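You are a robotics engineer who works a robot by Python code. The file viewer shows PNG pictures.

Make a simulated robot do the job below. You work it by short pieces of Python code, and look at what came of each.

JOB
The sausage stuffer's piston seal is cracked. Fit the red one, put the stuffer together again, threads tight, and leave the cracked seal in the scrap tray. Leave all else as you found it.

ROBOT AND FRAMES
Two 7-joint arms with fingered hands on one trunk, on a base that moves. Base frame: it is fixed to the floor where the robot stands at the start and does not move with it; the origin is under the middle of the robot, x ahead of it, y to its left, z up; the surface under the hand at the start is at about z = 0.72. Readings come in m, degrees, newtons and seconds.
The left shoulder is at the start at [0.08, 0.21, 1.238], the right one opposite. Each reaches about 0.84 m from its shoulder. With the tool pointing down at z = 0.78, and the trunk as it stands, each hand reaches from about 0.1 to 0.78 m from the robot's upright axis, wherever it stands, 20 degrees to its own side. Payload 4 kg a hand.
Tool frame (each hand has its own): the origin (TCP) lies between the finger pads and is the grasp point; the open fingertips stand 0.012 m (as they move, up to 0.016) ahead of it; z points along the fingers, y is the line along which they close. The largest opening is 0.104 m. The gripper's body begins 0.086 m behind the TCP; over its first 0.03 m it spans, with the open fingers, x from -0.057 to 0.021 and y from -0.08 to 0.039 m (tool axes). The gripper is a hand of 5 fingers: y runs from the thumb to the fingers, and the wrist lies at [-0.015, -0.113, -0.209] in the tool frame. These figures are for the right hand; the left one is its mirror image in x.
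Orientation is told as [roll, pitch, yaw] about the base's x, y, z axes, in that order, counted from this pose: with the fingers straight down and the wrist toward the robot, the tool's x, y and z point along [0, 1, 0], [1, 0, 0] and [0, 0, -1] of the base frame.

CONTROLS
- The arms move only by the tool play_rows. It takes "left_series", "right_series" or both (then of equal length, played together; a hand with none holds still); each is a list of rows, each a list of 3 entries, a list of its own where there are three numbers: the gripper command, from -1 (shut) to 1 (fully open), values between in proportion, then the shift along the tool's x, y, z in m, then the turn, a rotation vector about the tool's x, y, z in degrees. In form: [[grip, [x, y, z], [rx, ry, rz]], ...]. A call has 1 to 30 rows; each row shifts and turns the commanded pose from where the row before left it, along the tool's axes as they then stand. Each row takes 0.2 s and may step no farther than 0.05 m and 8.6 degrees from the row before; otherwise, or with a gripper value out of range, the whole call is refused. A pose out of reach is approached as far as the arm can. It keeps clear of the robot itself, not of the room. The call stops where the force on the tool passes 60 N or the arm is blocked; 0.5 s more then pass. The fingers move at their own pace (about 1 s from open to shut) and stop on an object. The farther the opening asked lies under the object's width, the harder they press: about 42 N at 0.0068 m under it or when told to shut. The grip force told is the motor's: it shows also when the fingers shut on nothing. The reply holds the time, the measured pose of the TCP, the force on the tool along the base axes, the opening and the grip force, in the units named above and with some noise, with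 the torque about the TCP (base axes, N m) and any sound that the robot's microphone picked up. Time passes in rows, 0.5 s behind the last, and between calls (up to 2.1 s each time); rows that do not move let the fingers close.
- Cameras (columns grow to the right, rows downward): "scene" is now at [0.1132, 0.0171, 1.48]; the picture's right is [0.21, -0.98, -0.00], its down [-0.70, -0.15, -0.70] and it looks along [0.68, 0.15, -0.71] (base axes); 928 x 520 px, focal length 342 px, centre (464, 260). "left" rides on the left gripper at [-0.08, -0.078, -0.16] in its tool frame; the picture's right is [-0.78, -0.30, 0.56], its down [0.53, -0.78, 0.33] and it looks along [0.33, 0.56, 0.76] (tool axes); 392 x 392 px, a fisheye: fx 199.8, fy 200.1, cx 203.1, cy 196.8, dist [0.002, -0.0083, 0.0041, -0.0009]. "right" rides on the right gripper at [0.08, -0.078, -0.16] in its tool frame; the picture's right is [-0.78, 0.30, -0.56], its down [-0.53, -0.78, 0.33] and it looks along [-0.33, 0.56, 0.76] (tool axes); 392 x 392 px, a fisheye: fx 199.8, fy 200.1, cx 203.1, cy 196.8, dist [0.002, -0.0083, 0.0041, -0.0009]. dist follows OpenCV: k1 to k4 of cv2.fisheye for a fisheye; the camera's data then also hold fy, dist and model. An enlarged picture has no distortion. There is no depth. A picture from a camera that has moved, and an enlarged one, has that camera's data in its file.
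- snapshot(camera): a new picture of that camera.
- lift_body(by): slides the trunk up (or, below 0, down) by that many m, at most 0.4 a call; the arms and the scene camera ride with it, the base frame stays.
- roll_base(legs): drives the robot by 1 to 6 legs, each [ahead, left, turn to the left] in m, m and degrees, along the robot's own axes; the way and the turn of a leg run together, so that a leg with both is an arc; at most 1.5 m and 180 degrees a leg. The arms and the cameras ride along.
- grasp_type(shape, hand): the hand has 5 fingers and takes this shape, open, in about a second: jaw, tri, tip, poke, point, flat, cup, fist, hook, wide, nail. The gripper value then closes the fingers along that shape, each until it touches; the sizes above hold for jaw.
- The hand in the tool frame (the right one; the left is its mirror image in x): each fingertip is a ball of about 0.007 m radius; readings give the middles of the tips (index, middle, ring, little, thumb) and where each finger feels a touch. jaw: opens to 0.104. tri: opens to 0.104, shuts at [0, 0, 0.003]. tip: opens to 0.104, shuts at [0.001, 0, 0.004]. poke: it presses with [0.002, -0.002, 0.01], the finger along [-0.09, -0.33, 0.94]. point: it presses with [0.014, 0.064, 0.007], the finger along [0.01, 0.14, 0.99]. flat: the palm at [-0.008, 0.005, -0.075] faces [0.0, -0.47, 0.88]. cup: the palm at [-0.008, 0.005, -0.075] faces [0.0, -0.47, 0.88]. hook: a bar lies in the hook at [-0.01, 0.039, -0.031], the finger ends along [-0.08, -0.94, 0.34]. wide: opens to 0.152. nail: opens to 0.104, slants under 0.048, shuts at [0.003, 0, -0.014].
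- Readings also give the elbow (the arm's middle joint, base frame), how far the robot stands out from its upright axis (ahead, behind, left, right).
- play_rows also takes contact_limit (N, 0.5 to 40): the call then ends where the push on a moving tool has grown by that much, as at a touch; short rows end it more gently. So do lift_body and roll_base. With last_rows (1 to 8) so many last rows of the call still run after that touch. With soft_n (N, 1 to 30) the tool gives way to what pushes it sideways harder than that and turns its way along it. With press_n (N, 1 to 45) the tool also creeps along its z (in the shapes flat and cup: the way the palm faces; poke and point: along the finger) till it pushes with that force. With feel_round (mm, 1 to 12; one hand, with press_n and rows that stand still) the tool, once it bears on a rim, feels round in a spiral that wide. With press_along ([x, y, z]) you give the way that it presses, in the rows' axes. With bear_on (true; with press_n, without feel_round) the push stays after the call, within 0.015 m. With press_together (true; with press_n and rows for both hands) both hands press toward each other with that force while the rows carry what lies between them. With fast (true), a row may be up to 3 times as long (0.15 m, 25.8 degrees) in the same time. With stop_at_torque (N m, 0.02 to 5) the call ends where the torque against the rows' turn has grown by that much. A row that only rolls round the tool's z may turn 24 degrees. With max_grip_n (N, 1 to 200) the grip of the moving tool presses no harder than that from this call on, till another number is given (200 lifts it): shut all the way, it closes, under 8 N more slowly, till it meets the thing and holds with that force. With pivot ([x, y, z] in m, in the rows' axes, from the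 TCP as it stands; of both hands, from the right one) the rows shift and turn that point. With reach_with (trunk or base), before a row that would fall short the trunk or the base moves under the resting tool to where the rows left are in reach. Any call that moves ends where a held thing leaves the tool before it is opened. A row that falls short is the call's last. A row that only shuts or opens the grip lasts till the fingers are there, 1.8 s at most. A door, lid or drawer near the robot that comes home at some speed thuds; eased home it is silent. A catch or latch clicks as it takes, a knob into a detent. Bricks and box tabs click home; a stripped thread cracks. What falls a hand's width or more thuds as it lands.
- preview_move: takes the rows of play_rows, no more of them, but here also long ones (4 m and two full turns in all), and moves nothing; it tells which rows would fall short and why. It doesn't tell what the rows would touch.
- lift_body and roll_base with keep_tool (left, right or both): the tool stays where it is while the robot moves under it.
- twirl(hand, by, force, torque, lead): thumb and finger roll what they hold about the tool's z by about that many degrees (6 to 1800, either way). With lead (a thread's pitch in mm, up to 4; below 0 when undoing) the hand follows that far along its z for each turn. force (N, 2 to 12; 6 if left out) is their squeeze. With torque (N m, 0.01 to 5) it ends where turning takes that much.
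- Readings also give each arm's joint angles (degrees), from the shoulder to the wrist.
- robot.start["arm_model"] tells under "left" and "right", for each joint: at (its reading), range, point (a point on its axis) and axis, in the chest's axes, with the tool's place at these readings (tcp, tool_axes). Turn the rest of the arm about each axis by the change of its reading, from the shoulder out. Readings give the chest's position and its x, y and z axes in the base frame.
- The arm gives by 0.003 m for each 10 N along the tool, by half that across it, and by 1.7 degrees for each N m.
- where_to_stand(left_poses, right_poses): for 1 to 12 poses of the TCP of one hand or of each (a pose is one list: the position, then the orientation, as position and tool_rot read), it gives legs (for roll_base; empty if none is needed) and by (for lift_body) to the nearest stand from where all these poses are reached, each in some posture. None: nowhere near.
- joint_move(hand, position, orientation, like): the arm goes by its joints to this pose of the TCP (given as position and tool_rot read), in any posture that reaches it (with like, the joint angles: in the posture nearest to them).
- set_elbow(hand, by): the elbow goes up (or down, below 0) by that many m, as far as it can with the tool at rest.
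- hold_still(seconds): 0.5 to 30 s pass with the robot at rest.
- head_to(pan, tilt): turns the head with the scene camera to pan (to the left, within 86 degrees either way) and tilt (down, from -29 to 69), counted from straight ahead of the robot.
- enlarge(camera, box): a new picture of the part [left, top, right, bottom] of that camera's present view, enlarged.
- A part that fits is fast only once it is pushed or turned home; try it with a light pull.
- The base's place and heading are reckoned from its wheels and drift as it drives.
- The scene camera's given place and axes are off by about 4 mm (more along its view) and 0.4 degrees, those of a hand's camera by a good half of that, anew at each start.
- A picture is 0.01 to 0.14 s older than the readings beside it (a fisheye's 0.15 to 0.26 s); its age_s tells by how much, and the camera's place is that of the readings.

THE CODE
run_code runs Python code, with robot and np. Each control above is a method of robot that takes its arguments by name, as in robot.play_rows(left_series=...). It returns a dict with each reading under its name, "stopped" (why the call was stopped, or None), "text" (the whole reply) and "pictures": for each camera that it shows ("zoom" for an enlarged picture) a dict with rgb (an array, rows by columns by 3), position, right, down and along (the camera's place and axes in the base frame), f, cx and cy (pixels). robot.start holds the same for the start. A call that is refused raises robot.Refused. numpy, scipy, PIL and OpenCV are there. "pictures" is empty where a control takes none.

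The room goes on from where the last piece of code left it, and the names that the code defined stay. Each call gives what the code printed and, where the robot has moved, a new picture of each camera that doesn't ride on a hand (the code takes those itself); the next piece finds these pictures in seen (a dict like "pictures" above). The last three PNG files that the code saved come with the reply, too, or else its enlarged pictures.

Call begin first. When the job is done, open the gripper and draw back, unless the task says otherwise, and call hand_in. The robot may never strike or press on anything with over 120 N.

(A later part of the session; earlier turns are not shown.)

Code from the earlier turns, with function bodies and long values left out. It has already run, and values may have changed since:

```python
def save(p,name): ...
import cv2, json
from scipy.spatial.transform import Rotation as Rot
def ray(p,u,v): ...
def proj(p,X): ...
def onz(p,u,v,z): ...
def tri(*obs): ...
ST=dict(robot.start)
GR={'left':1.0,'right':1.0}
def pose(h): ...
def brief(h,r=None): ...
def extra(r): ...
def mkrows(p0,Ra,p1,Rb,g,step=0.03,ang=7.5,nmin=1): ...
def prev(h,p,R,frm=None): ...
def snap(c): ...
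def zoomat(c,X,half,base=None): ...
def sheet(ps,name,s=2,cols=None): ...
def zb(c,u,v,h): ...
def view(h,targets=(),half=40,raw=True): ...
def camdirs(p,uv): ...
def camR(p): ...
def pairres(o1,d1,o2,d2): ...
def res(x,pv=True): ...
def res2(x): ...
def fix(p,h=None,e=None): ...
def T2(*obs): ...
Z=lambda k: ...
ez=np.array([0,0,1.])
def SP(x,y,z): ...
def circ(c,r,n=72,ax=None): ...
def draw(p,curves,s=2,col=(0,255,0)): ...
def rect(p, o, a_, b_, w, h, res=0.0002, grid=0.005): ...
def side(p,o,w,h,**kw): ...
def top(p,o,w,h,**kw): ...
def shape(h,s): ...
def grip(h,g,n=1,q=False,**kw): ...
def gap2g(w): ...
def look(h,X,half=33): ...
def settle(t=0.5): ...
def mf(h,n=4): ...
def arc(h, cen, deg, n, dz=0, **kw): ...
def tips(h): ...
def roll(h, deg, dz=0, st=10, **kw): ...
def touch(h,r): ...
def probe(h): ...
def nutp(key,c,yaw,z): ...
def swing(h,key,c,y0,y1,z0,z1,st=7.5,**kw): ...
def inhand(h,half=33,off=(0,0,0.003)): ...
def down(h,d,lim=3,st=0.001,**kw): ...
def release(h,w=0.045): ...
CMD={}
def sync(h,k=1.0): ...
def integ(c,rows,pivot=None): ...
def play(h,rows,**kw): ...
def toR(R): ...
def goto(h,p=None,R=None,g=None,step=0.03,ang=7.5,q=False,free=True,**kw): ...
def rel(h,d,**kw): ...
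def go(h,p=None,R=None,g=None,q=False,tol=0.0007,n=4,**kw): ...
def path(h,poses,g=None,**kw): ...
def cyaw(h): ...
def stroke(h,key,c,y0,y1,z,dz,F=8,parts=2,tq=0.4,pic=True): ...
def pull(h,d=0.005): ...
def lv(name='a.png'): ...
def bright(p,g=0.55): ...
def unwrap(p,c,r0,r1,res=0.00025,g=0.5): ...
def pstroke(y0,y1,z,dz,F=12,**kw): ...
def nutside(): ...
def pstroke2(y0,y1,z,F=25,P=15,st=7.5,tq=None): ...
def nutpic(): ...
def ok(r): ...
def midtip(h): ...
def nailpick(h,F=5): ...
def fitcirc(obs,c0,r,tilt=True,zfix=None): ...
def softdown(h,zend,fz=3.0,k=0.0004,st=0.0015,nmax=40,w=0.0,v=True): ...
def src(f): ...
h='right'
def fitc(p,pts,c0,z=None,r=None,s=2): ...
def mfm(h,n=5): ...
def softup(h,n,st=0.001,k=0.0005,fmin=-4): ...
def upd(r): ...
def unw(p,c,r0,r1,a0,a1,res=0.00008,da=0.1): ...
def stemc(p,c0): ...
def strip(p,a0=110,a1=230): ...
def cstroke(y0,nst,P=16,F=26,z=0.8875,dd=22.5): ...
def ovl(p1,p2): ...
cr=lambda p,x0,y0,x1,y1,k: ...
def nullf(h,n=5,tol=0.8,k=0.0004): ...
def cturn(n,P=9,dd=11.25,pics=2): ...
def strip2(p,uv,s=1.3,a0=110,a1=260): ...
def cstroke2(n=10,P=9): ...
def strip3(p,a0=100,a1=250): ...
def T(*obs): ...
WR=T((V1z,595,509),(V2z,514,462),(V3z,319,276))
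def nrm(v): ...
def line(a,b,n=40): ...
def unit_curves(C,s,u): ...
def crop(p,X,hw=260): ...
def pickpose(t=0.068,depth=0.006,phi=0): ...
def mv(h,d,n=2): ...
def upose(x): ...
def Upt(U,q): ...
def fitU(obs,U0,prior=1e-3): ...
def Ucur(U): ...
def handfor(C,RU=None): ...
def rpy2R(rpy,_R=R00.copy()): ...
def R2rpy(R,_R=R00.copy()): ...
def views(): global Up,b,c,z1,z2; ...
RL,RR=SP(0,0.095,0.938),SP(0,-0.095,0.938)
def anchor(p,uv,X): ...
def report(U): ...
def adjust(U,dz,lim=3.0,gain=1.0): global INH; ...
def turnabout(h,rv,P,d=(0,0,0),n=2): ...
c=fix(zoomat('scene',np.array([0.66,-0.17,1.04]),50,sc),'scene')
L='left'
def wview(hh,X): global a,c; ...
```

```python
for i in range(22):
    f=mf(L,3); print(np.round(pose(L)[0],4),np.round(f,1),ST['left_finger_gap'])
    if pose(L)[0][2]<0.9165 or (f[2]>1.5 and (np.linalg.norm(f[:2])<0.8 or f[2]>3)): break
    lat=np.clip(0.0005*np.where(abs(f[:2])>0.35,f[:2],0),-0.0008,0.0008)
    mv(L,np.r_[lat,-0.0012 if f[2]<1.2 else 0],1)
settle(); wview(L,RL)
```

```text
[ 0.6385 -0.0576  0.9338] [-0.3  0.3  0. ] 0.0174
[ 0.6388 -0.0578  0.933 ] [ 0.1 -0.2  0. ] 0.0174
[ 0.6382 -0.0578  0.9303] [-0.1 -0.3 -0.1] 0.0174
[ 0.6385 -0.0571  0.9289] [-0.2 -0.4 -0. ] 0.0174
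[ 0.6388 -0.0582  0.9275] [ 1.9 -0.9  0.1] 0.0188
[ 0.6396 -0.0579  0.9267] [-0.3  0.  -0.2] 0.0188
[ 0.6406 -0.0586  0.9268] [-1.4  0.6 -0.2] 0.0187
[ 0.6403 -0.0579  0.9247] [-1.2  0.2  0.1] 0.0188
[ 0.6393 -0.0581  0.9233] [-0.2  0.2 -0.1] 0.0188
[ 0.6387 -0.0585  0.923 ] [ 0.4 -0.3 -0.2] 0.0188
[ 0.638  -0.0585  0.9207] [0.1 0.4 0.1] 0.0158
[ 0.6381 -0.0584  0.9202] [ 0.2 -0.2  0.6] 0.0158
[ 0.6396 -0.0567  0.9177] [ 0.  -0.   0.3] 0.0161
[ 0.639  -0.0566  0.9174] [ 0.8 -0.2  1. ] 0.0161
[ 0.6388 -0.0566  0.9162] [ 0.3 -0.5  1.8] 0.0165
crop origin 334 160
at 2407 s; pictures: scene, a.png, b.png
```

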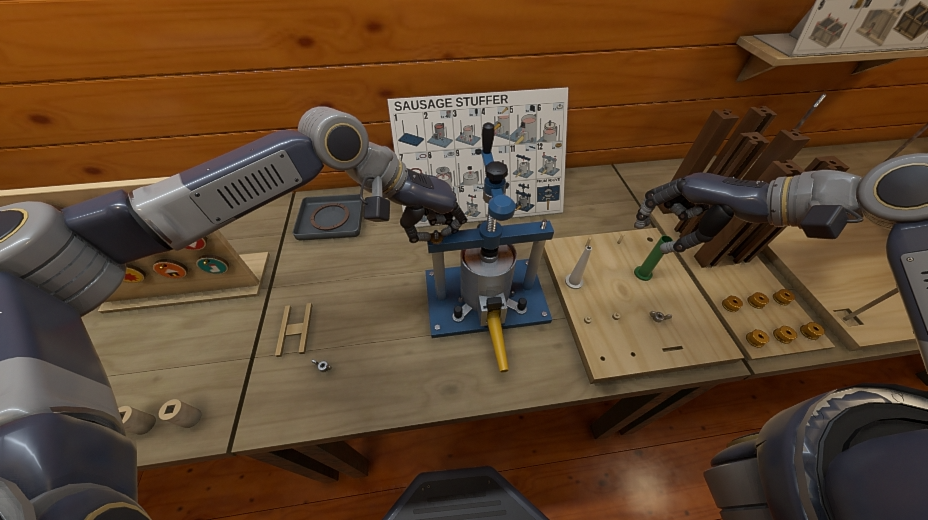

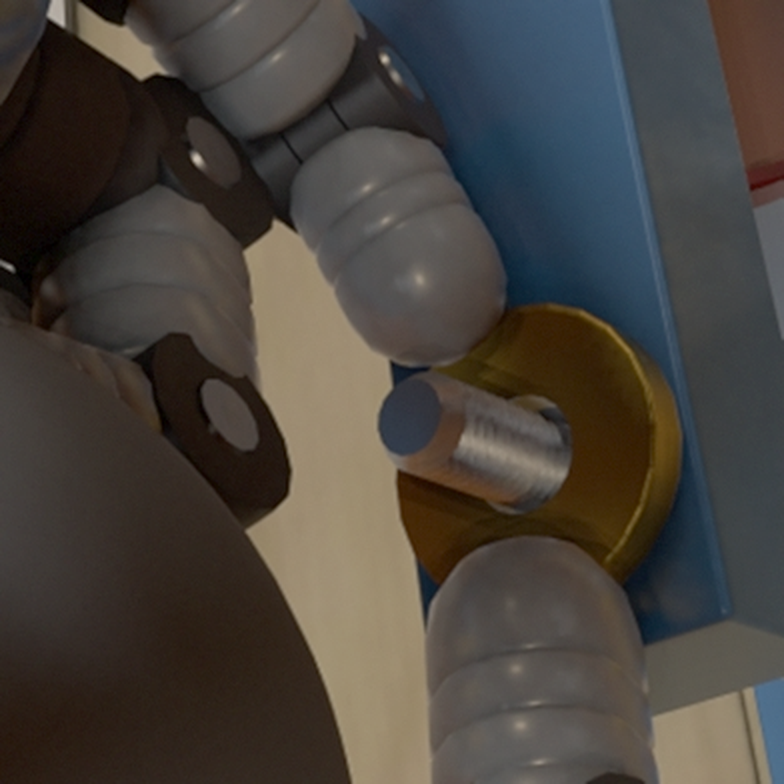

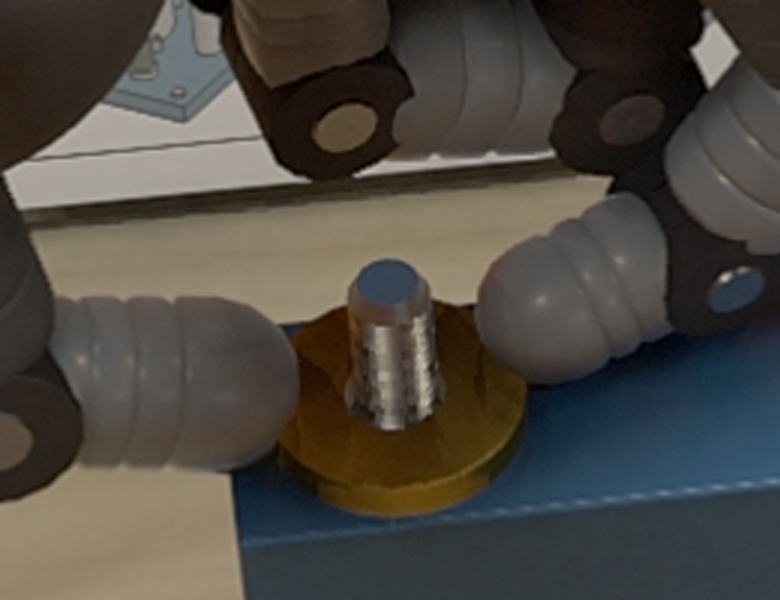

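```python
play(L,[[gap2g(0.026),[0,0,-0.0005],[0,0,0]]]*2+[[gap2g(0.032),[0,0,-0.001],[0,0,0]]]*2+[[gap2g(0.04),[0,0,-0.0015],[0,0,0]]]*3); settle(); sync(L)
ok(goto(L,pose(L)[0]+[0,0.004,0.045],step=0.005,contact_limit=3,q=True))
aL=look(L,RL-[0,0,0.012],33)
ok(goto(L,[0.60,0.05,0.98],[0,0,-50],q=True))
ok(goto(L,[0.56,0.10,0.95],[-20,-20,-20],q=True))
shape(h,'nail'); grip(h,gap2g(0.037),n=3,q=True,max_grip_n=5); print(ST['right_fingertips'])
ok(goto(h,[0.72,-0.38,0.98],[0,-5,70],q=True))
print(ST['chest position'])
for rp in ([0,0,95],[-8,0,95],[-12,0,95]):
    Rw=toR([0,0,95]); Rw=Rot.from_rotvec(np.radians(rp[0])*Rw[:,1]).as_matrix()@Rw
    print(rp,np.round(Rw[:,2],2),prev(h,[0.816,-0.294,0.714],Rw)['text'].split('\n')[0])
save(draw(aL,[]),'a.png')
```

```text
[[0.0018, 0.026, -0.0135], [-0.0089, -0.0043, -0.0475], [-0.0254, -0.0075, -0.0553], [-0.0354, -0.0085, -0.0608], [0.0013, -0.0274, -0.0159]]
[0.1344, -0.1127, 1.1343]
[0, 0, 95] [ 0.  0. -1.] right hand would fall short: row 3 (row 3: joint 4 at its end (1 is at the shoulder); short by 0.075 m and 6.0 degrees; no clear posture reaches the last pose from here; it does with the base 0.1 m ahead and 0.0 to the left and the trunk moved by -0.15; it does with the tool turned by [-19.0, -23.0, 0.0] degrees about the base axes; with reach_with the robot looks for a place from which the rows are in reach)
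[-8, 0, 95] [ 0.14  0.01 -0.99] right hand would fall short: row 3 (row 3: joint 4 at its end (1 is at the shoulder); short by 0.038 m and 3.0 degrees; the last pose is in reach with the trunk moved by -0.1 m; with reach_with the robot looks for a place from which the rows are in reach)
[-12, 0, 95] [ 0.21  0.02 -0.98] right hand would fall short: row 3 (row 3: joint 4 at its end (1 is at the shoulder); short by 0.019 m and 2.0 degrees; the last pose is in reach with the trunk moved by -0.05 m; with reach_with the robot looks for a place from which the rows are in reach)
at 2421 s; pictures: scene, a.png
```

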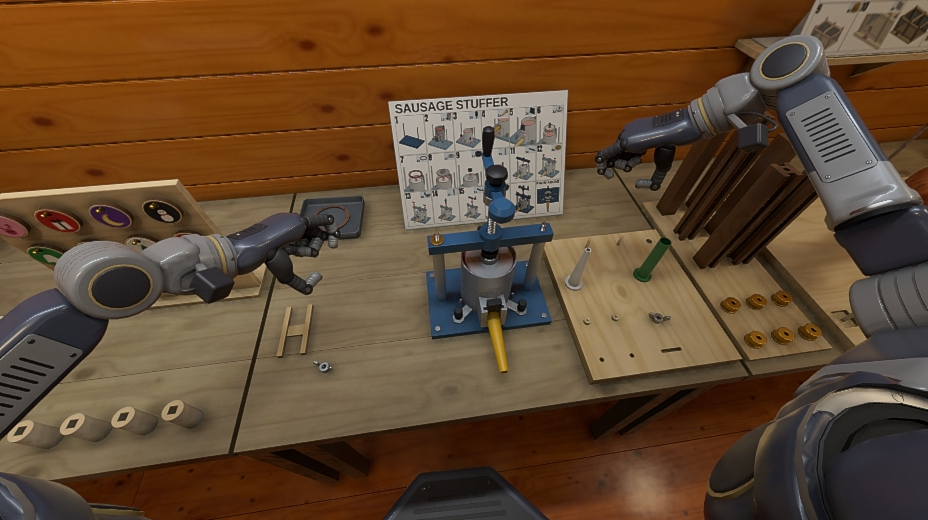

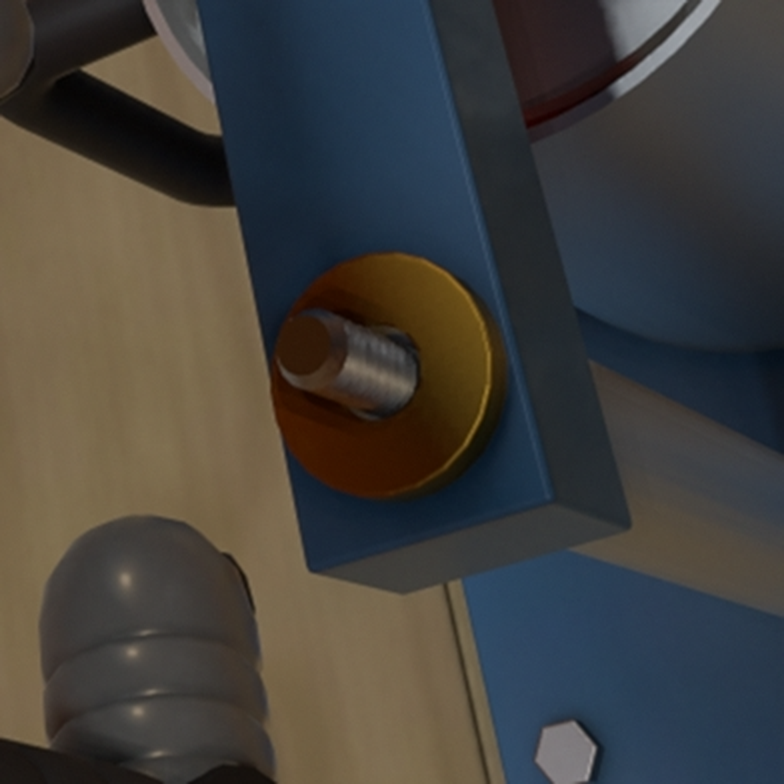

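```python
r=upd(robot.lift_body(by=-0.10,keep_tool='both')); sync(h); sync(L); print(ST['chest position'],r['stopped'],ST['right_elbow'],ST['left_elbow'])
Rw=toR([0,0,92]); Rw=Rot.from_rotvec(np.radians(-10)*Rw[:,1]).as_matrix()@Rw
print(prev(h,[0.816,-0.294,0.714],Rw)['text'].split('\n')[0])
ok(goto(h,[0.81,-0.30,0.90],Rw,step=0.02,contact_limit=6)); print(ST['right_elbow'],ST['right_joint angles'])
ok(goto(h,[0.818,-0.294,0.785],Rw,step=0.01,contact_limit=5)); settle(); print(ST['right_elbow'],ST['right_joint angles'])
a=look(h,WR,70); b=look(L,np.array([0.75,-0.35,0.85]),45); sheet([draw(a,[WR]),draw(b,[])],'a.png',1)
```

```text
[0.1357, -0.1133, 1.0337] None [0.4194, -0.5438, 1.046] [0.1957, 0.4035, 0.999]
every row is in reach
right t 2429.7 p [0.8091, -0.2998, 0.8994] rot [-9.7, -0.1, 91.8] F [-0.6, 0.0, -1.0] M [0.01, 0.02, -0.02] gap 0.0365 gf 0.0 stop: None
[0.5016, -0.4486, 1.0347] [29.8, 91.1, -65.2, 29.6, 105.5, -91.5, -86.8]
right t 2434.6 p [0.8175, -0.2943, 0.7847] rot [-10.1, -0.1, 91.8] F [0.2, -0.1, 0.4] M [-0.04, 0.0, -0.03] gap 0.0365 gf 0.0 stop: None
[0.4962, -0.4421, 0.979] [28.3, 80.2, -67.0, 27.6, 102.4, -82.3, -94.3]
at 2435 s; pictures: scene, a.png
```

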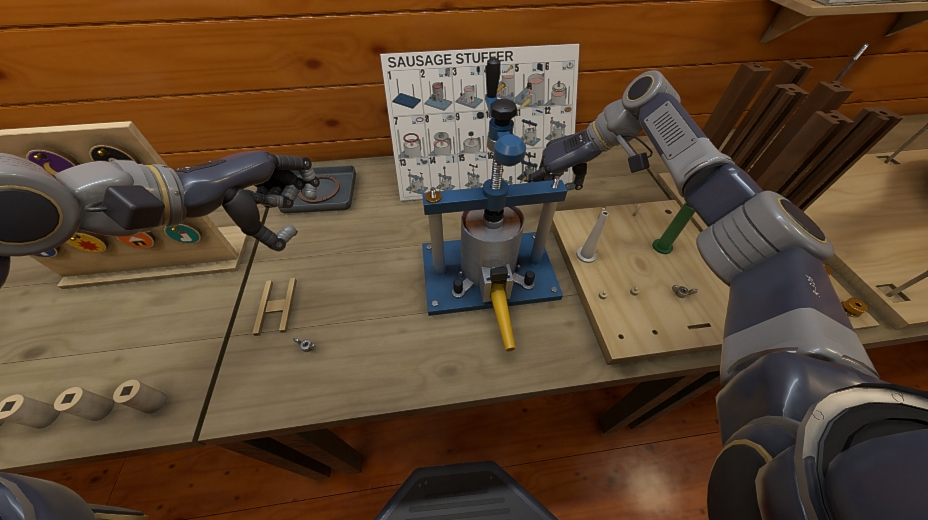

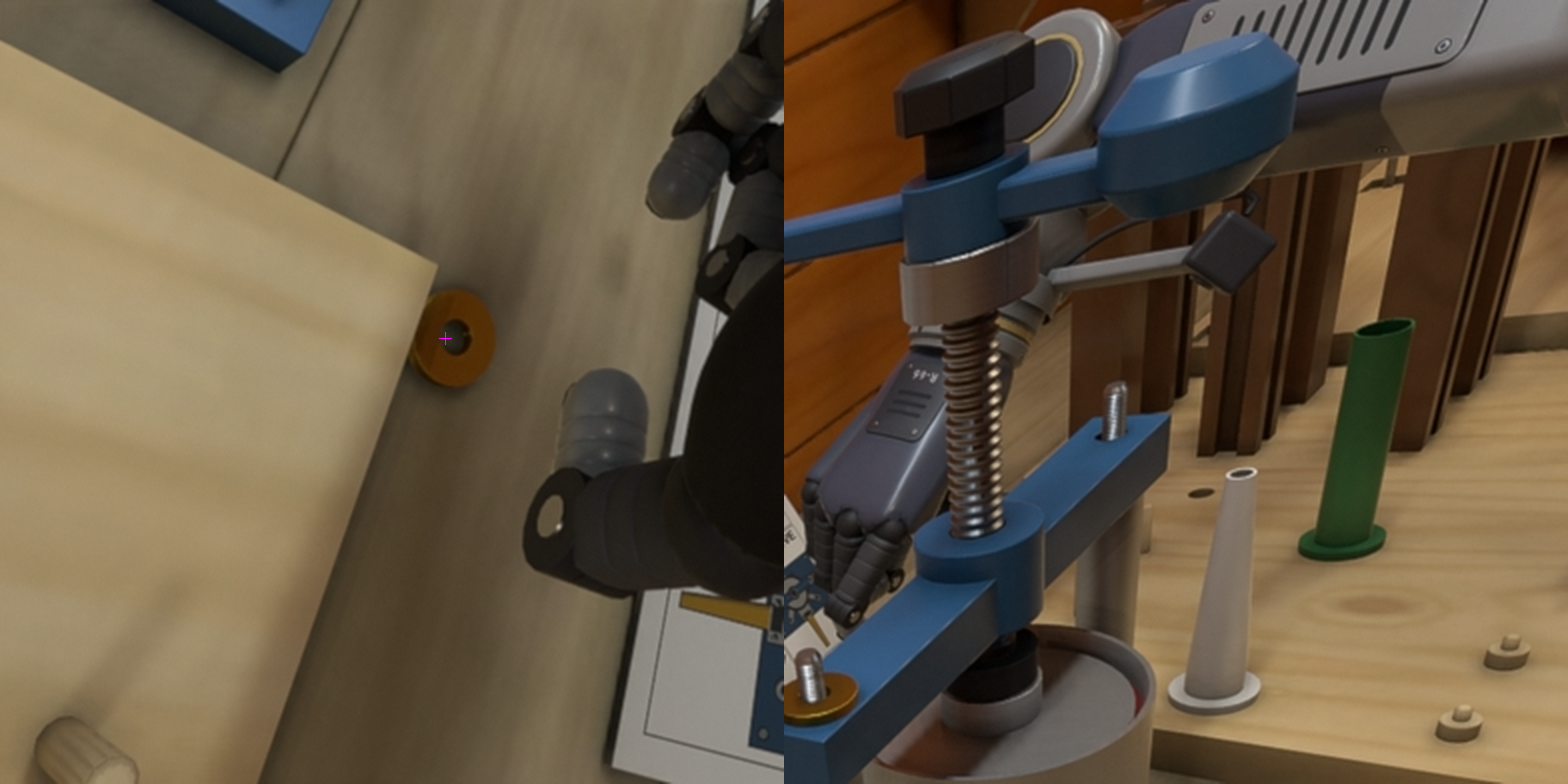

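```python
W=onz(a,456/2,338/2,0.7235); e0=onz(a,438/2,264/2,0.747); e1=onz(a,258/2,784/2,0.747); print(W,e0,e1,onz(a,110/2,775/2,0.782))
de=nrm(e1-e0); ne=np.array([-de[1],de[0],0]); print('edge dir',de,'washer centre from edge',(W-e0)@ne)
yw=np.degrees(np.arctan2(-de[1],-de[0])); print(yw)
Rw=toR([0,0,yw+3]); Rw=Rot.from_rotvec(np.radians(-11)*Rw[:,1]).as_matrix()@Rw
mt=midtip(h); mt[2]=-0.0085; print(mt)
tgt=W-[0,0,0.0015]-Rw@mt; print(tgt,prev(h,tgt-[0,0,0.003],Rw)['text'].split('\n')[0])
```

```text
[ 0.8203 -0.2928  0.7235] [ 0.7958 -0.29    0.747 ] [ 0.8121 -0.3914  0.747 ] [ 0.7735 -0.3928  0.782 ]
edge dir [ 0.1588 -0.9873  0.    ] washer centre from edge 0.023740810555253098
99.13928311664124
[ 0.0013 -0.0015 -0.0085]
[ 0.8228 -0.2907  0.7139] right hand would fall short: row 1 (row 1: joint 4 at its end (1 is at the shoulder); short by 0.011 m and 2.0 degrees; the last pose is in reach with the trunk moved by -0.05 m; with reach_with the robot looks for a place from which the rows are in reach)
at 2435 s; pictures: scene
```

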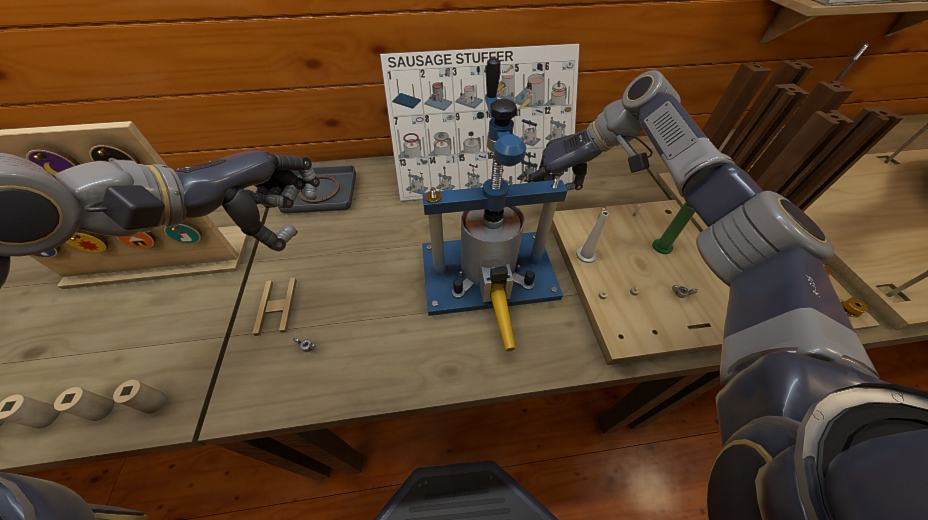

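```python
r=upd(robot.lift_body(by=-0.03,keep_tool='both')); sync(h); sync(L); print(ST['chest position'],ST['right_elbow'],ST['left_elbow'])
Rw=toR([0,0,95]); Rw=Rot.from_rotvec(np.radians(-12)*Rw[:,1]).as_matrix()@Rw
tgt=W-[0,0,0.0015]-Rw@mt; t=prev(h,tgt-[0,0,0.003],Rw)['text'].split('\n')[0]; print(tgt,t); assert 'every row' in t
ok(goto(h,tgt+[0.002,0,0.04],Rw,step=0.006,contact_limit=4,q=True))
r=go(h,tgt+[0.001,0,0.014],Rw,n=1,step=0.003,contact_limit=3); ok(r); print(ST['right_elbow'],ST['right_joint angles'])
a=look(h,W,50); p,R=pose(h); m=p+R@mt; b=look(L,np.array([0.72,-0.37,0.86]),45); print(m)
sheet([draw(bright(a,0.7),[circ([m[0],m[1],0.7235],0.0125)]),draw(b,[])],'a.png',1)
```

```text
[0.1346, -0.1129, 1.0064] [0.4994, -0.4471, 0.9661] [0.195, 0.405, 0.9861]
[ 0.8232 -0.291   0.714 ] every row is in reach
right t 2442.0 p [0.8241, -0.2918, 0.7279] rot [-11.8, 0.0, 95.3] F [-0.7, 0.2, 0.9] M [0.01, 0.01, -0.04] gap 0.0365 gf 0.0 stop: None
   err mm [-0.1 -0.8 -0.1] iters 1
[0.5062, -0.4296, 0.9406] [25.4, 79.0, -67.8, 21.5, 103.8, -81.4, -102.6]
[ 0.8212 -0.2936  0.736 ]
at 2442 s; pictures: scene, a.png
```

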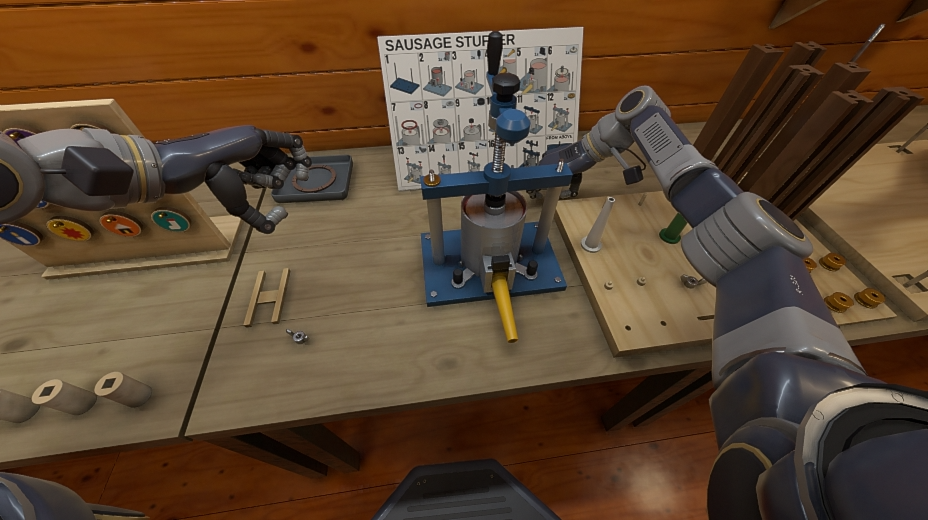

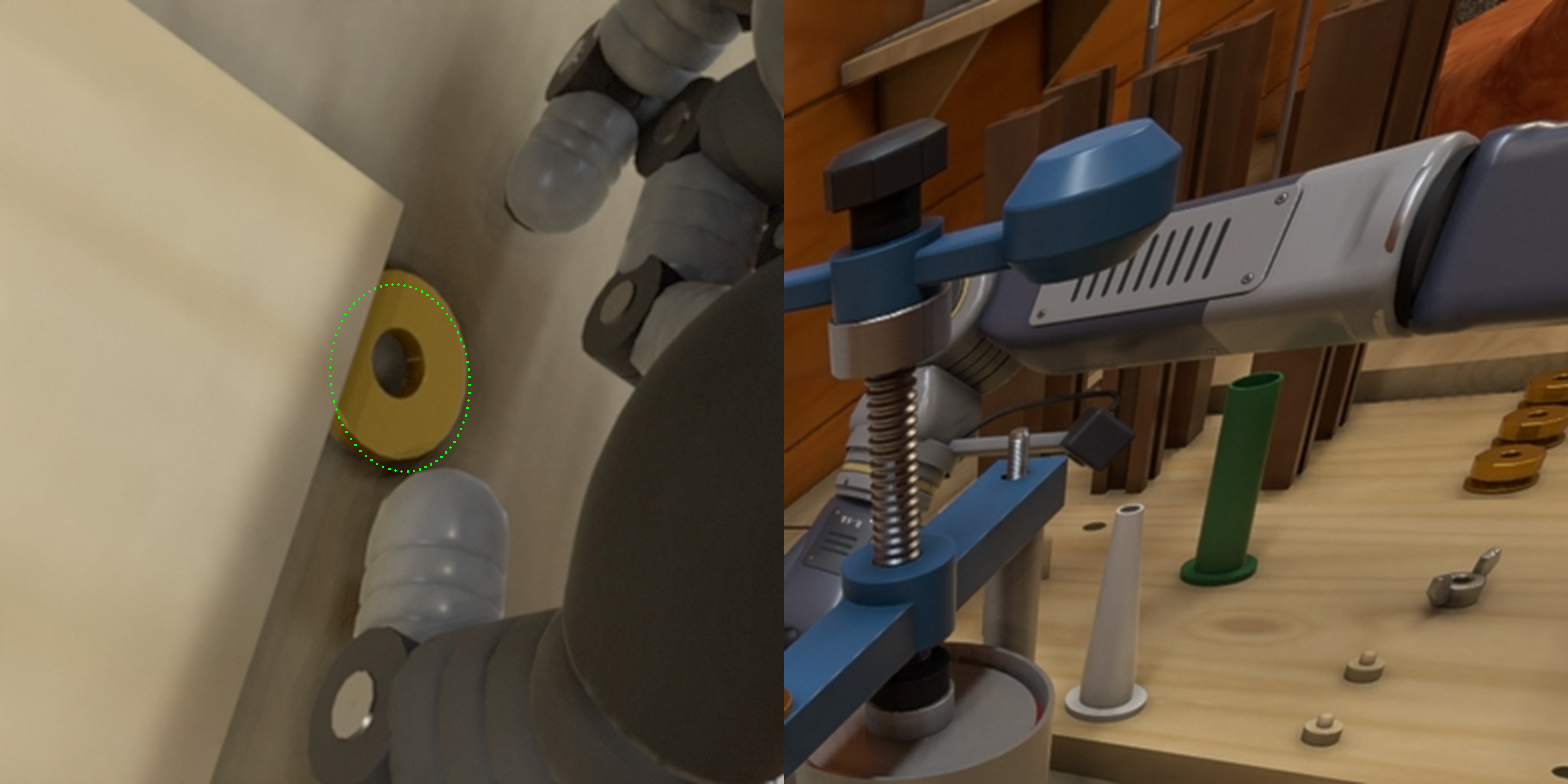

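```python
W2=onz(a,398/2,363/2,0.7235); d=W2-m; d[2]=0; print(d)
sync(h); r=play(h,[[GR[h],(CMD[h][1].T@(d+[0,0,-0.009])/5).tolist(),[0,0,0]]]*5,contact_limit=3); ok(r); settle(); brief(h)
a0=look(h,W,33); p,R=pose(h); m=p+R@mt; a0=draw(a0,[circ([m[0],m[1],0.7235],0.0125)])
dn=(R.T@np.array([0,0,-1.])).tolist()
r=play(h,[[GR[h],[0,0,0],[0,0,0]]]*6,press_n=3,press_along=dn); brief(h,r); print(r.get('right_touch'))
a1=inhand(h,33,(0,0,-0.008))
sheet([dict(rgb=cv2.resize(a0['rgb'],(392,392))),a1],'a.png',2)
```

```text
[-0.0017  0.001   0.    ]
right t 2443.8 p [0.8215, -0.2908, 0.7193] rot [-11.8, 0.0, 95.3] F [0.4, -0.1, 0.8] M [-0.02, 0.01, -0.01] gap 0.0365 gf 0.1 stop: None
right t 2445.2 p [0.8231, -0.2911, 0.7134] rot [-11.8, -0.1, 95.3] F [-0.3, 0.6, 3.1] M [0.07, 0.04, 0.01] gap 0.0371 gf 0.1 stop: None
[[0.0052, 0.0228, -0.007], None, None, None, None]
at 2445 s; pictures: scene, a.png
```

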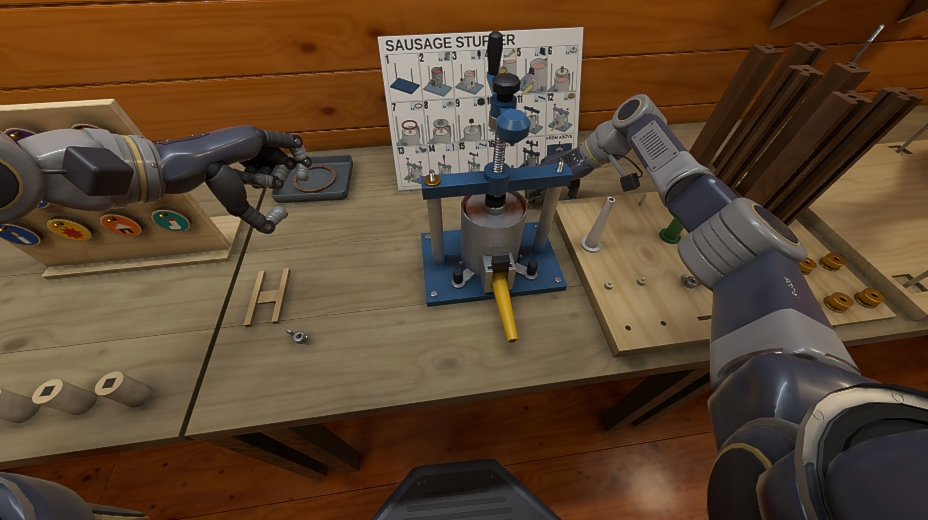

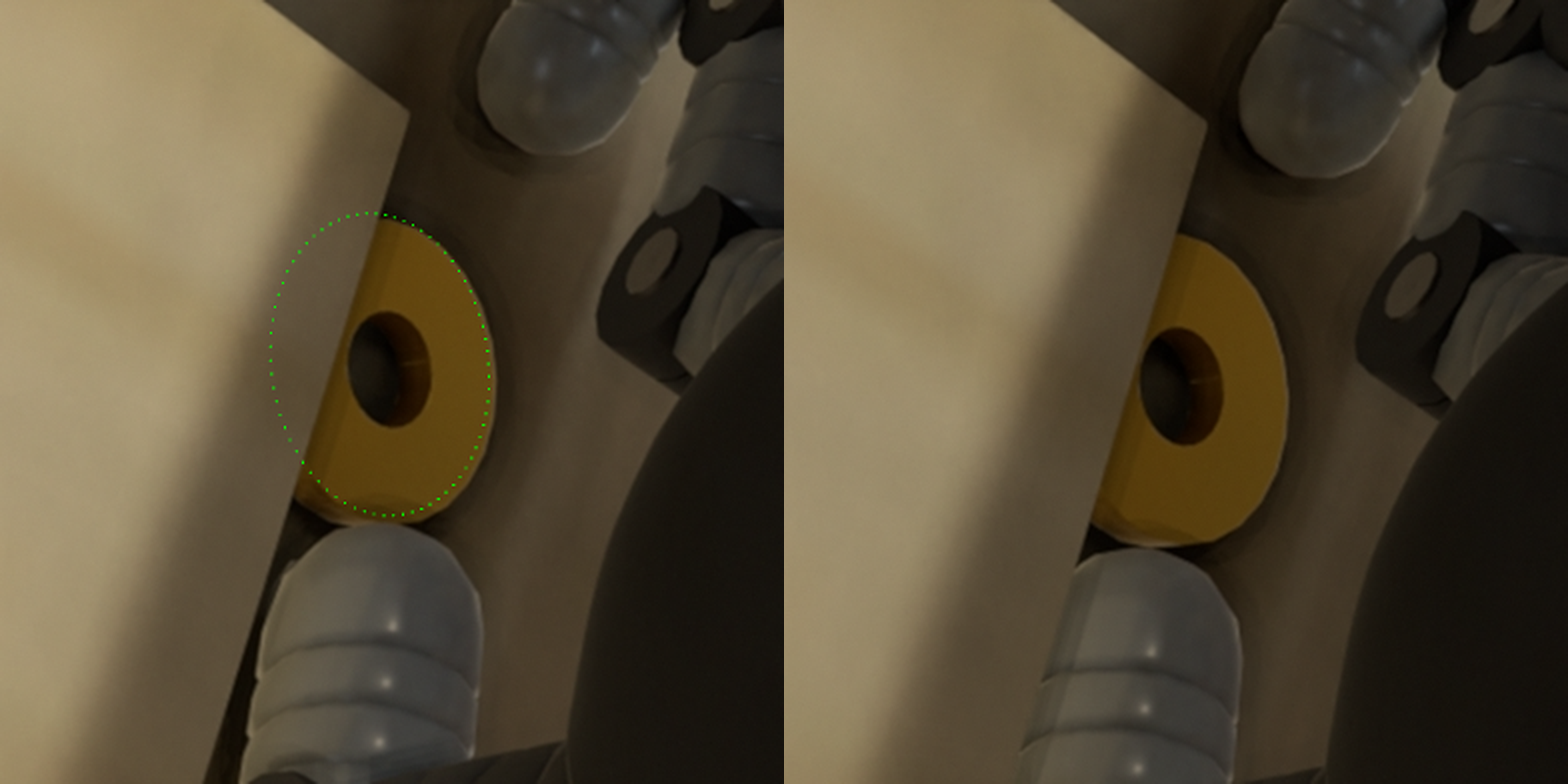

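```python
r=play(h,[[-1,[0,0,0],[0,0,0]]]*6,press_n=3,press_along=dn,max_grip_n=5); brief(h,r); print(r.get('right_touch'))
a1=inhand(h,33,(0,0,-0.008))
sync(h); mv(h,[0.001,0,0.012],3); settle(); brief(h); print(ST['right_touch'])
a2=inhand(h,33,(0,0,-0.008)); settle(4); print(ST['right_touch'],ST['right_finger_gap'])
a3=inhand(h,33,(0,0,-0.008))
sheet([bright(a1,0.6),bright(a2,0.6),bright(a3,0.6)],'a.png',1.35)
```

```text
right t 2447.6 p [0.8227, -0.292, 0.7144] rot [-11.8, 0.1, 95.3] F [0.1, 0.3, 2.3] M [0.01, -0.01, 0.0] gap 0.0174 gf 5.0 stop: None
[[0.005, 0.0115, -0.009], None, None, None, [0.002, -0.0134, -0.0083]]
right t 2449.1 p [0.8235, -0.291, 0.726] rot [-11.8, 0.1, 95.3] F [-0.4, 0.0, -0.3] M [0.02, 0.0, 0.0] gap 0.0166 gf 4.8 stop: None
[[0.0029, 0.011, -0.0065], None, None, None, [0.0029, -0.0121, -0.0079]]
[[0.0026, 0.0111, -0.0071], None, None, None, [0.0023, -0.0117, -0.0077]] 0.0166
at 2453 s; pictures: scene, a.png
```

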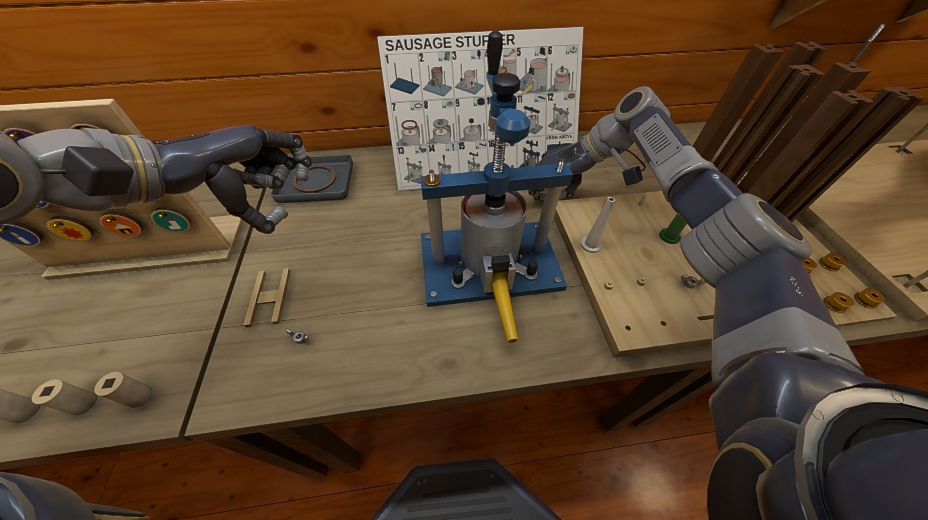

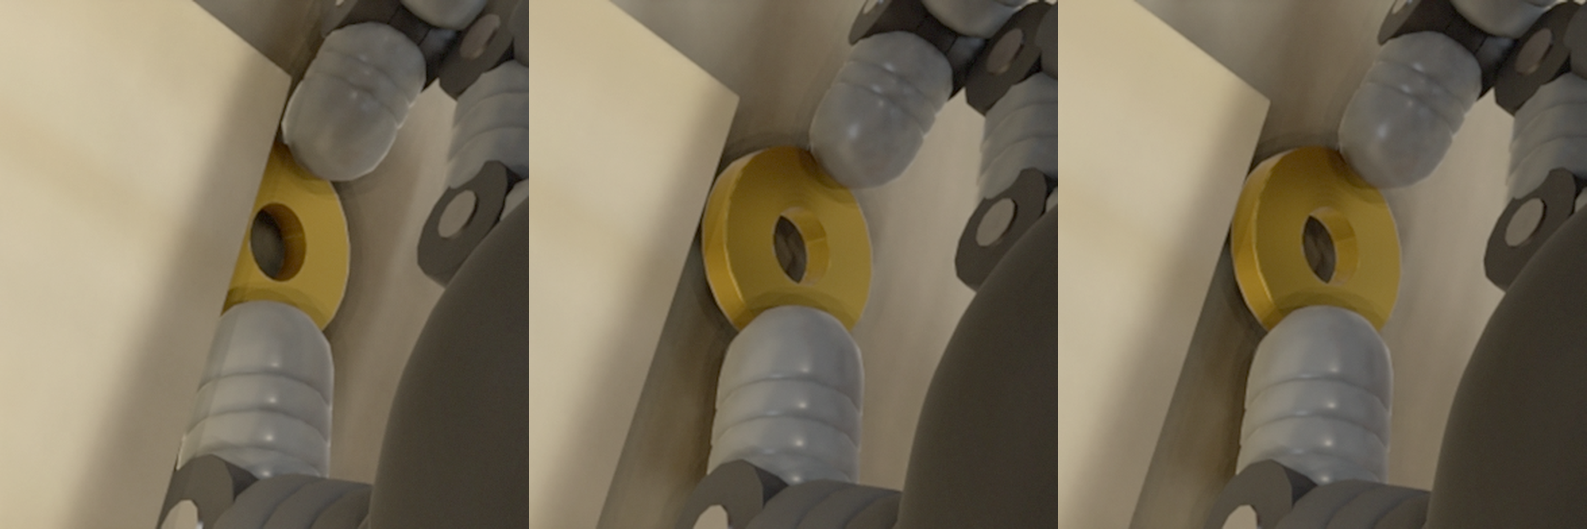

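```python
ok(goto(h,[0.826,-0.291,0.78],step=0.006,contact_limit=3,q=True))
ok(goto(h,[0.79,-0.31,0.88],step=0.012,q=True))
ok(goto(h,[0.74,-0.31,0.96],step=0.012,q=True)); print(ST['right_touch'])
r=upd(robot.lift_body(by=0.16,keep_tool='both')); sync(h); sync(L); print(ST['chest position'],r['stopped'],ST['right_elbow'],ST['left_elbow'],ST['right_touch'])
a3=inhand(h,33,(0,0,-0.008)); save(draw(bright(a3,0.7),[]),'a.png')
```

```text
[[0.0039, 0.0109, -0.0082], None, None, None, [0.0017, -0.0135, -0.0076]]
[0.1353, -0.1131, 1.1635] None [0.4422, -0.5173, 1.0943] [0.1666, 0.3811, 1.0515] [[0.0015, 0.0104, -0.0069], None, None, None, [0.0017, -0.0119, -0.0072]]
at 2463 s; pictures: scene, a.png
```

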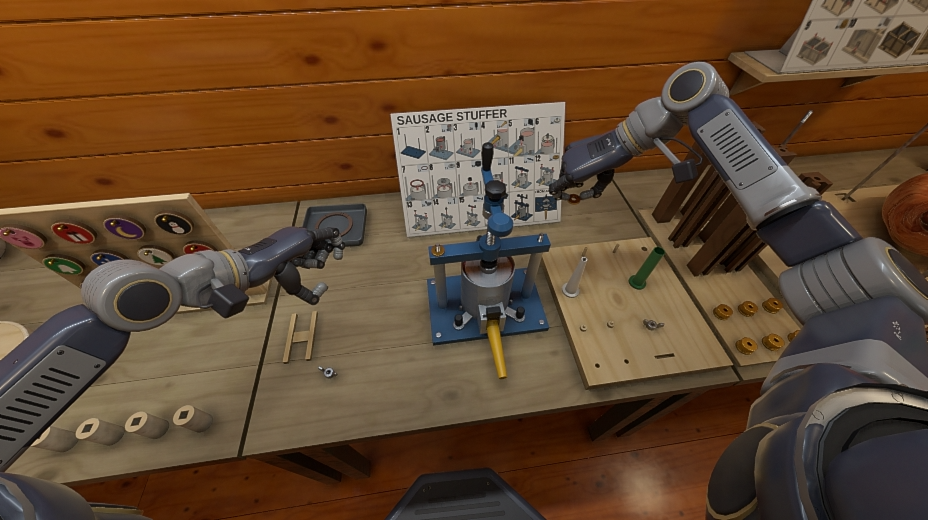

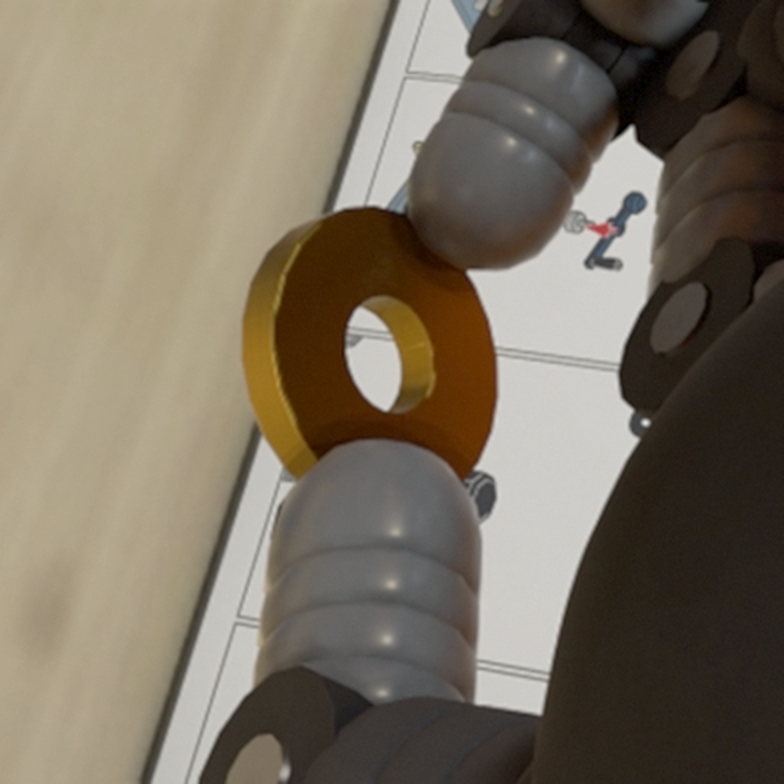

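```python
p,R=pose(h)
outer=[(368,208),(315,228),(282,280),(273,335),(281,390),(312,450),(497,378),(488,318),(470,470),(490,430)]; inner=[(380,296),(345,345),(360,395),(398,414),(436,375),(420,320),(355,308)]
x,e=fitcirc([(a3,outer,0.0125,2),(a3,inner,0.0046,2)],p+[0,0,0.008],0.0125); n=nrm([x[3],x[4],1]); print(x,e); WIN=R.T@(x[:3]-p); WN=R.T@n; print(WIN,WN,np.degrees(np.arccos(n[2])))
Rb=toR([0,0,80]); nb=Rb@WN; Rw=Rot.from_rotvec(nrm(np.cross(nb,ez))*np.arccos(nb[2])).as_matrix()@Rb; print(np.round(R2rpy(Rw),1))
ok(goto(h,[0.685,-0.29,0.965],Rw,step=0.01,ang=4,q=True)); settle()
a=look(h,RR+[0.005,-0.015,0.012],50); save(draw(bright(a,0.7),[]),'a.png')
```

```text
[ 0.7356 -0.3076  0.966  -0.0556  0.0291] 0.00029118756957714965
[ 0.0011  0.001  -0.0086] [-0.1526  0.0323 -0.9878] 3.592800333980389
[-8.8 -1.9 80.1]
at 2465 s; pictures: scene, a.png
```

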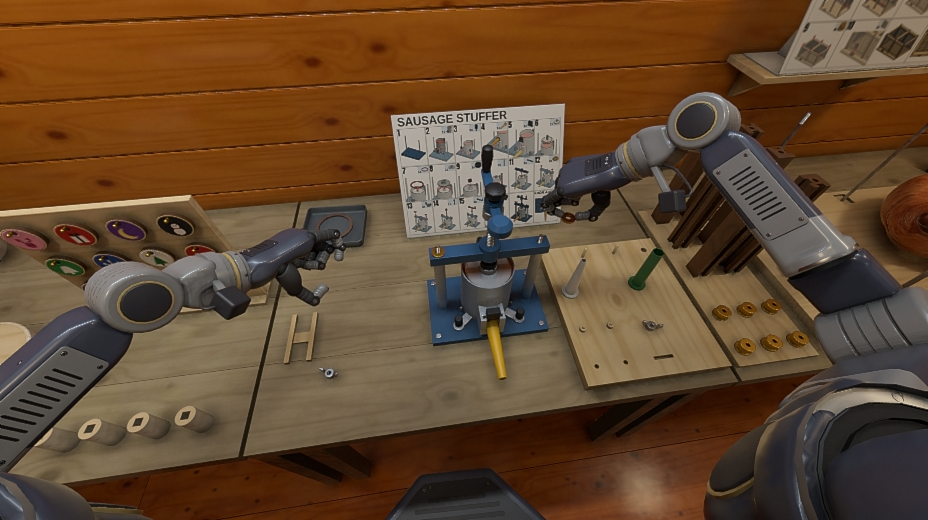

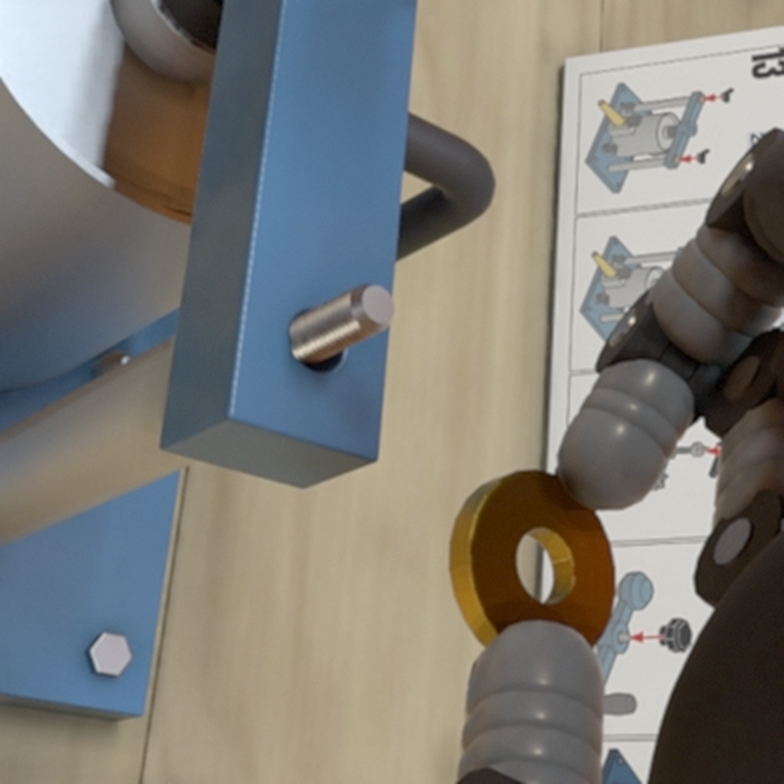

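```python
Xr=onz(a,378/2,304/2,0.938); print(Xr,RR)
tgt=np.array([Xr[0],Xr[1],0.9465])-Rw@WIN; print(tgt)
ok(goto(h,tgt+[0,0,0.015],Rw,step=0.008,contact_limit=3,q=True))
go(h,tgt,Rw,n=1,step=0.003,contact_limit=2)
wview(h,RR)
```

```text
[ 0.6685 -0.2428  0.938 ] [ 0.6651 -0.2458  0.938 ]
[ 0.6707 -0.244   0.9382]
right t 2470.7 p [0.6707, -0.245, 0.9384] rot [-8.8, -1.6, 79.9] F [0.8, -0.5, 0.3] M [0.03, -0.02, 0.02] gap 0.0167 gf 4.6 stop: None
   err mm [-0.  -1.   0.2] iters 1
crop origin 333 159
at 2471 s; pictures: scene, a.png, b.png
```

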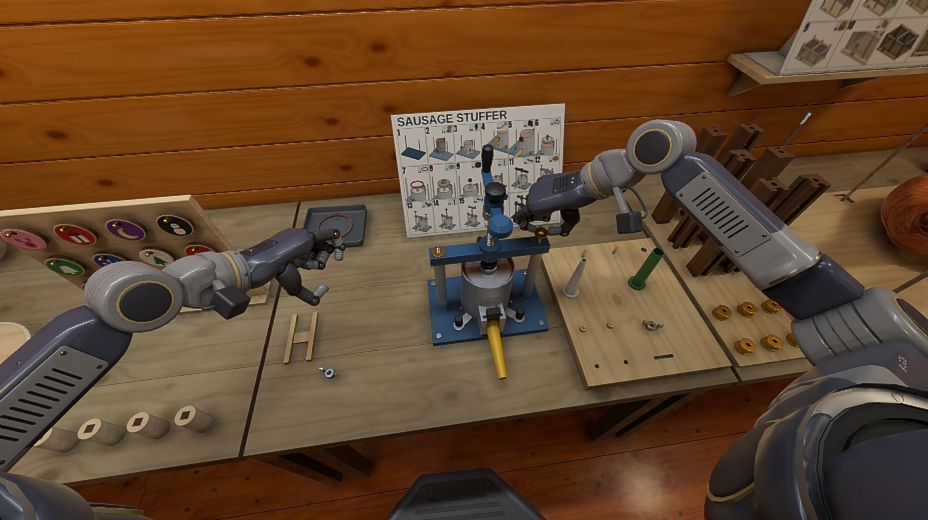

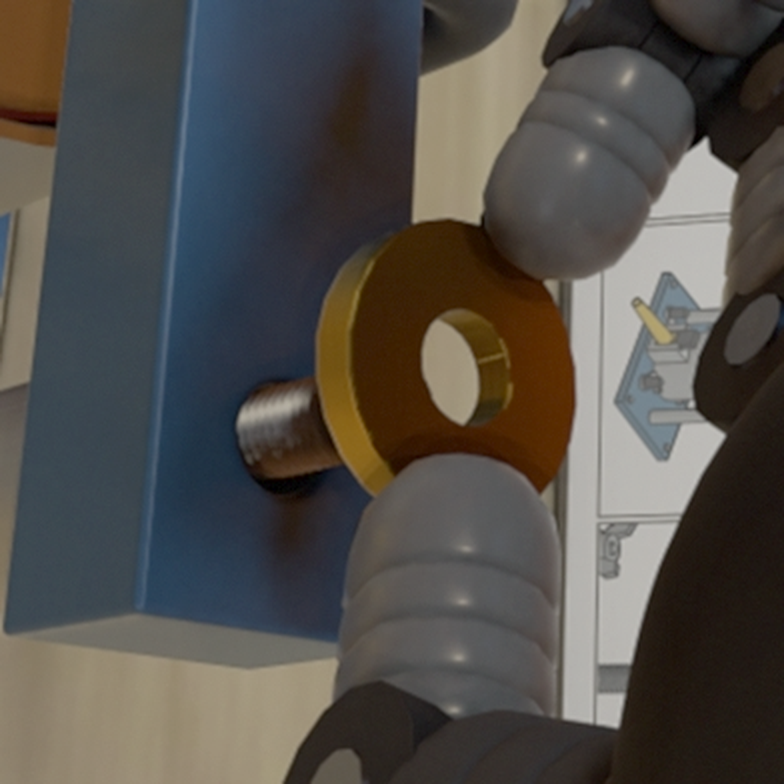

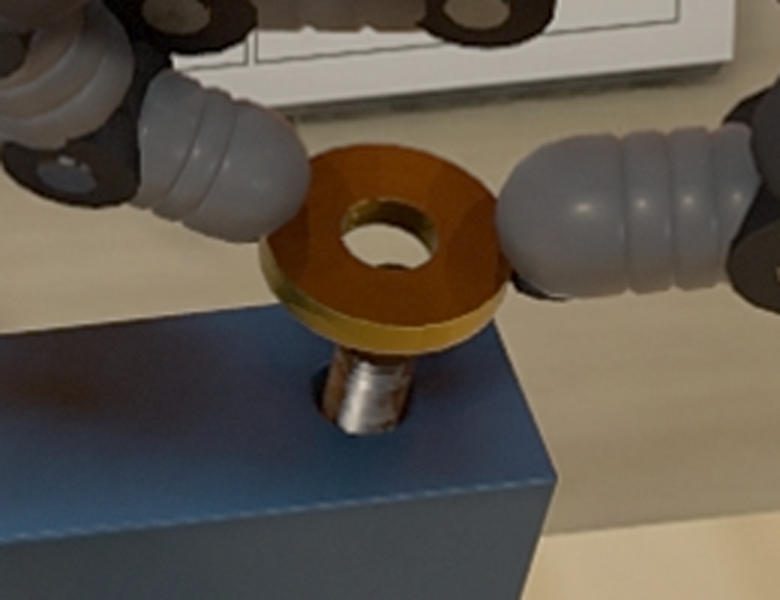

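```python
p,R=pose(h); zt=(p+R@WIN)[2]; print(zt)
for zz in (zt-0.002,zt,zt+0.002):
    print(zz,'hand',np.round((onz(a,467/2,367/2,zz)-onz(a,279/2,428/2,0.922))*1000,1),'scene',np.round((onz(c,333+389/3,159+234/3,zz)-onz(c,333+368/3,159+400/3,0.922))*1000,1))
print(onz(a,279/2,428/2,0.922),onz(c,333+368/3,159+400/3,0.922))
```

```text
0.9467128914102644
0.9447128914102644 hand [ 1.8  2.4 22.7] scene [ 2.1  1.7 22.7]
0.9467128914102644 hand [ 0.2  1.4 24.7] scene [ 0.2  2.3 24.7]
0.9487128914102644 hand [-1.4  0.5 26.7] scene [-1.7  2.9 26.7]
[ 0.6685 -0.2454  0.922 ] [ 0.666  -0.2465  0.922 ]
at 2471 s; pictures: none, as the robot has not moved
```

```python
sync(h); mv(h,[-0.001,-0.002,-0.002],2); settle(); brief(h); print(mf(h,3))
wview(h,RR)
```

```text
right t 2471.8 p [0.6694, -0.2461, 0.9364] rot [-8.8, -1.6, 79.9] F [0.4, -0.1, 0.3] M [0.01, 0.02, 0.0] gap 0.0167 gf 5.1 stop: None
[-0.01  0.03 -0.12]
crop origin 333 159
at 2473 s; pictures: scene, a.png, b.png
```

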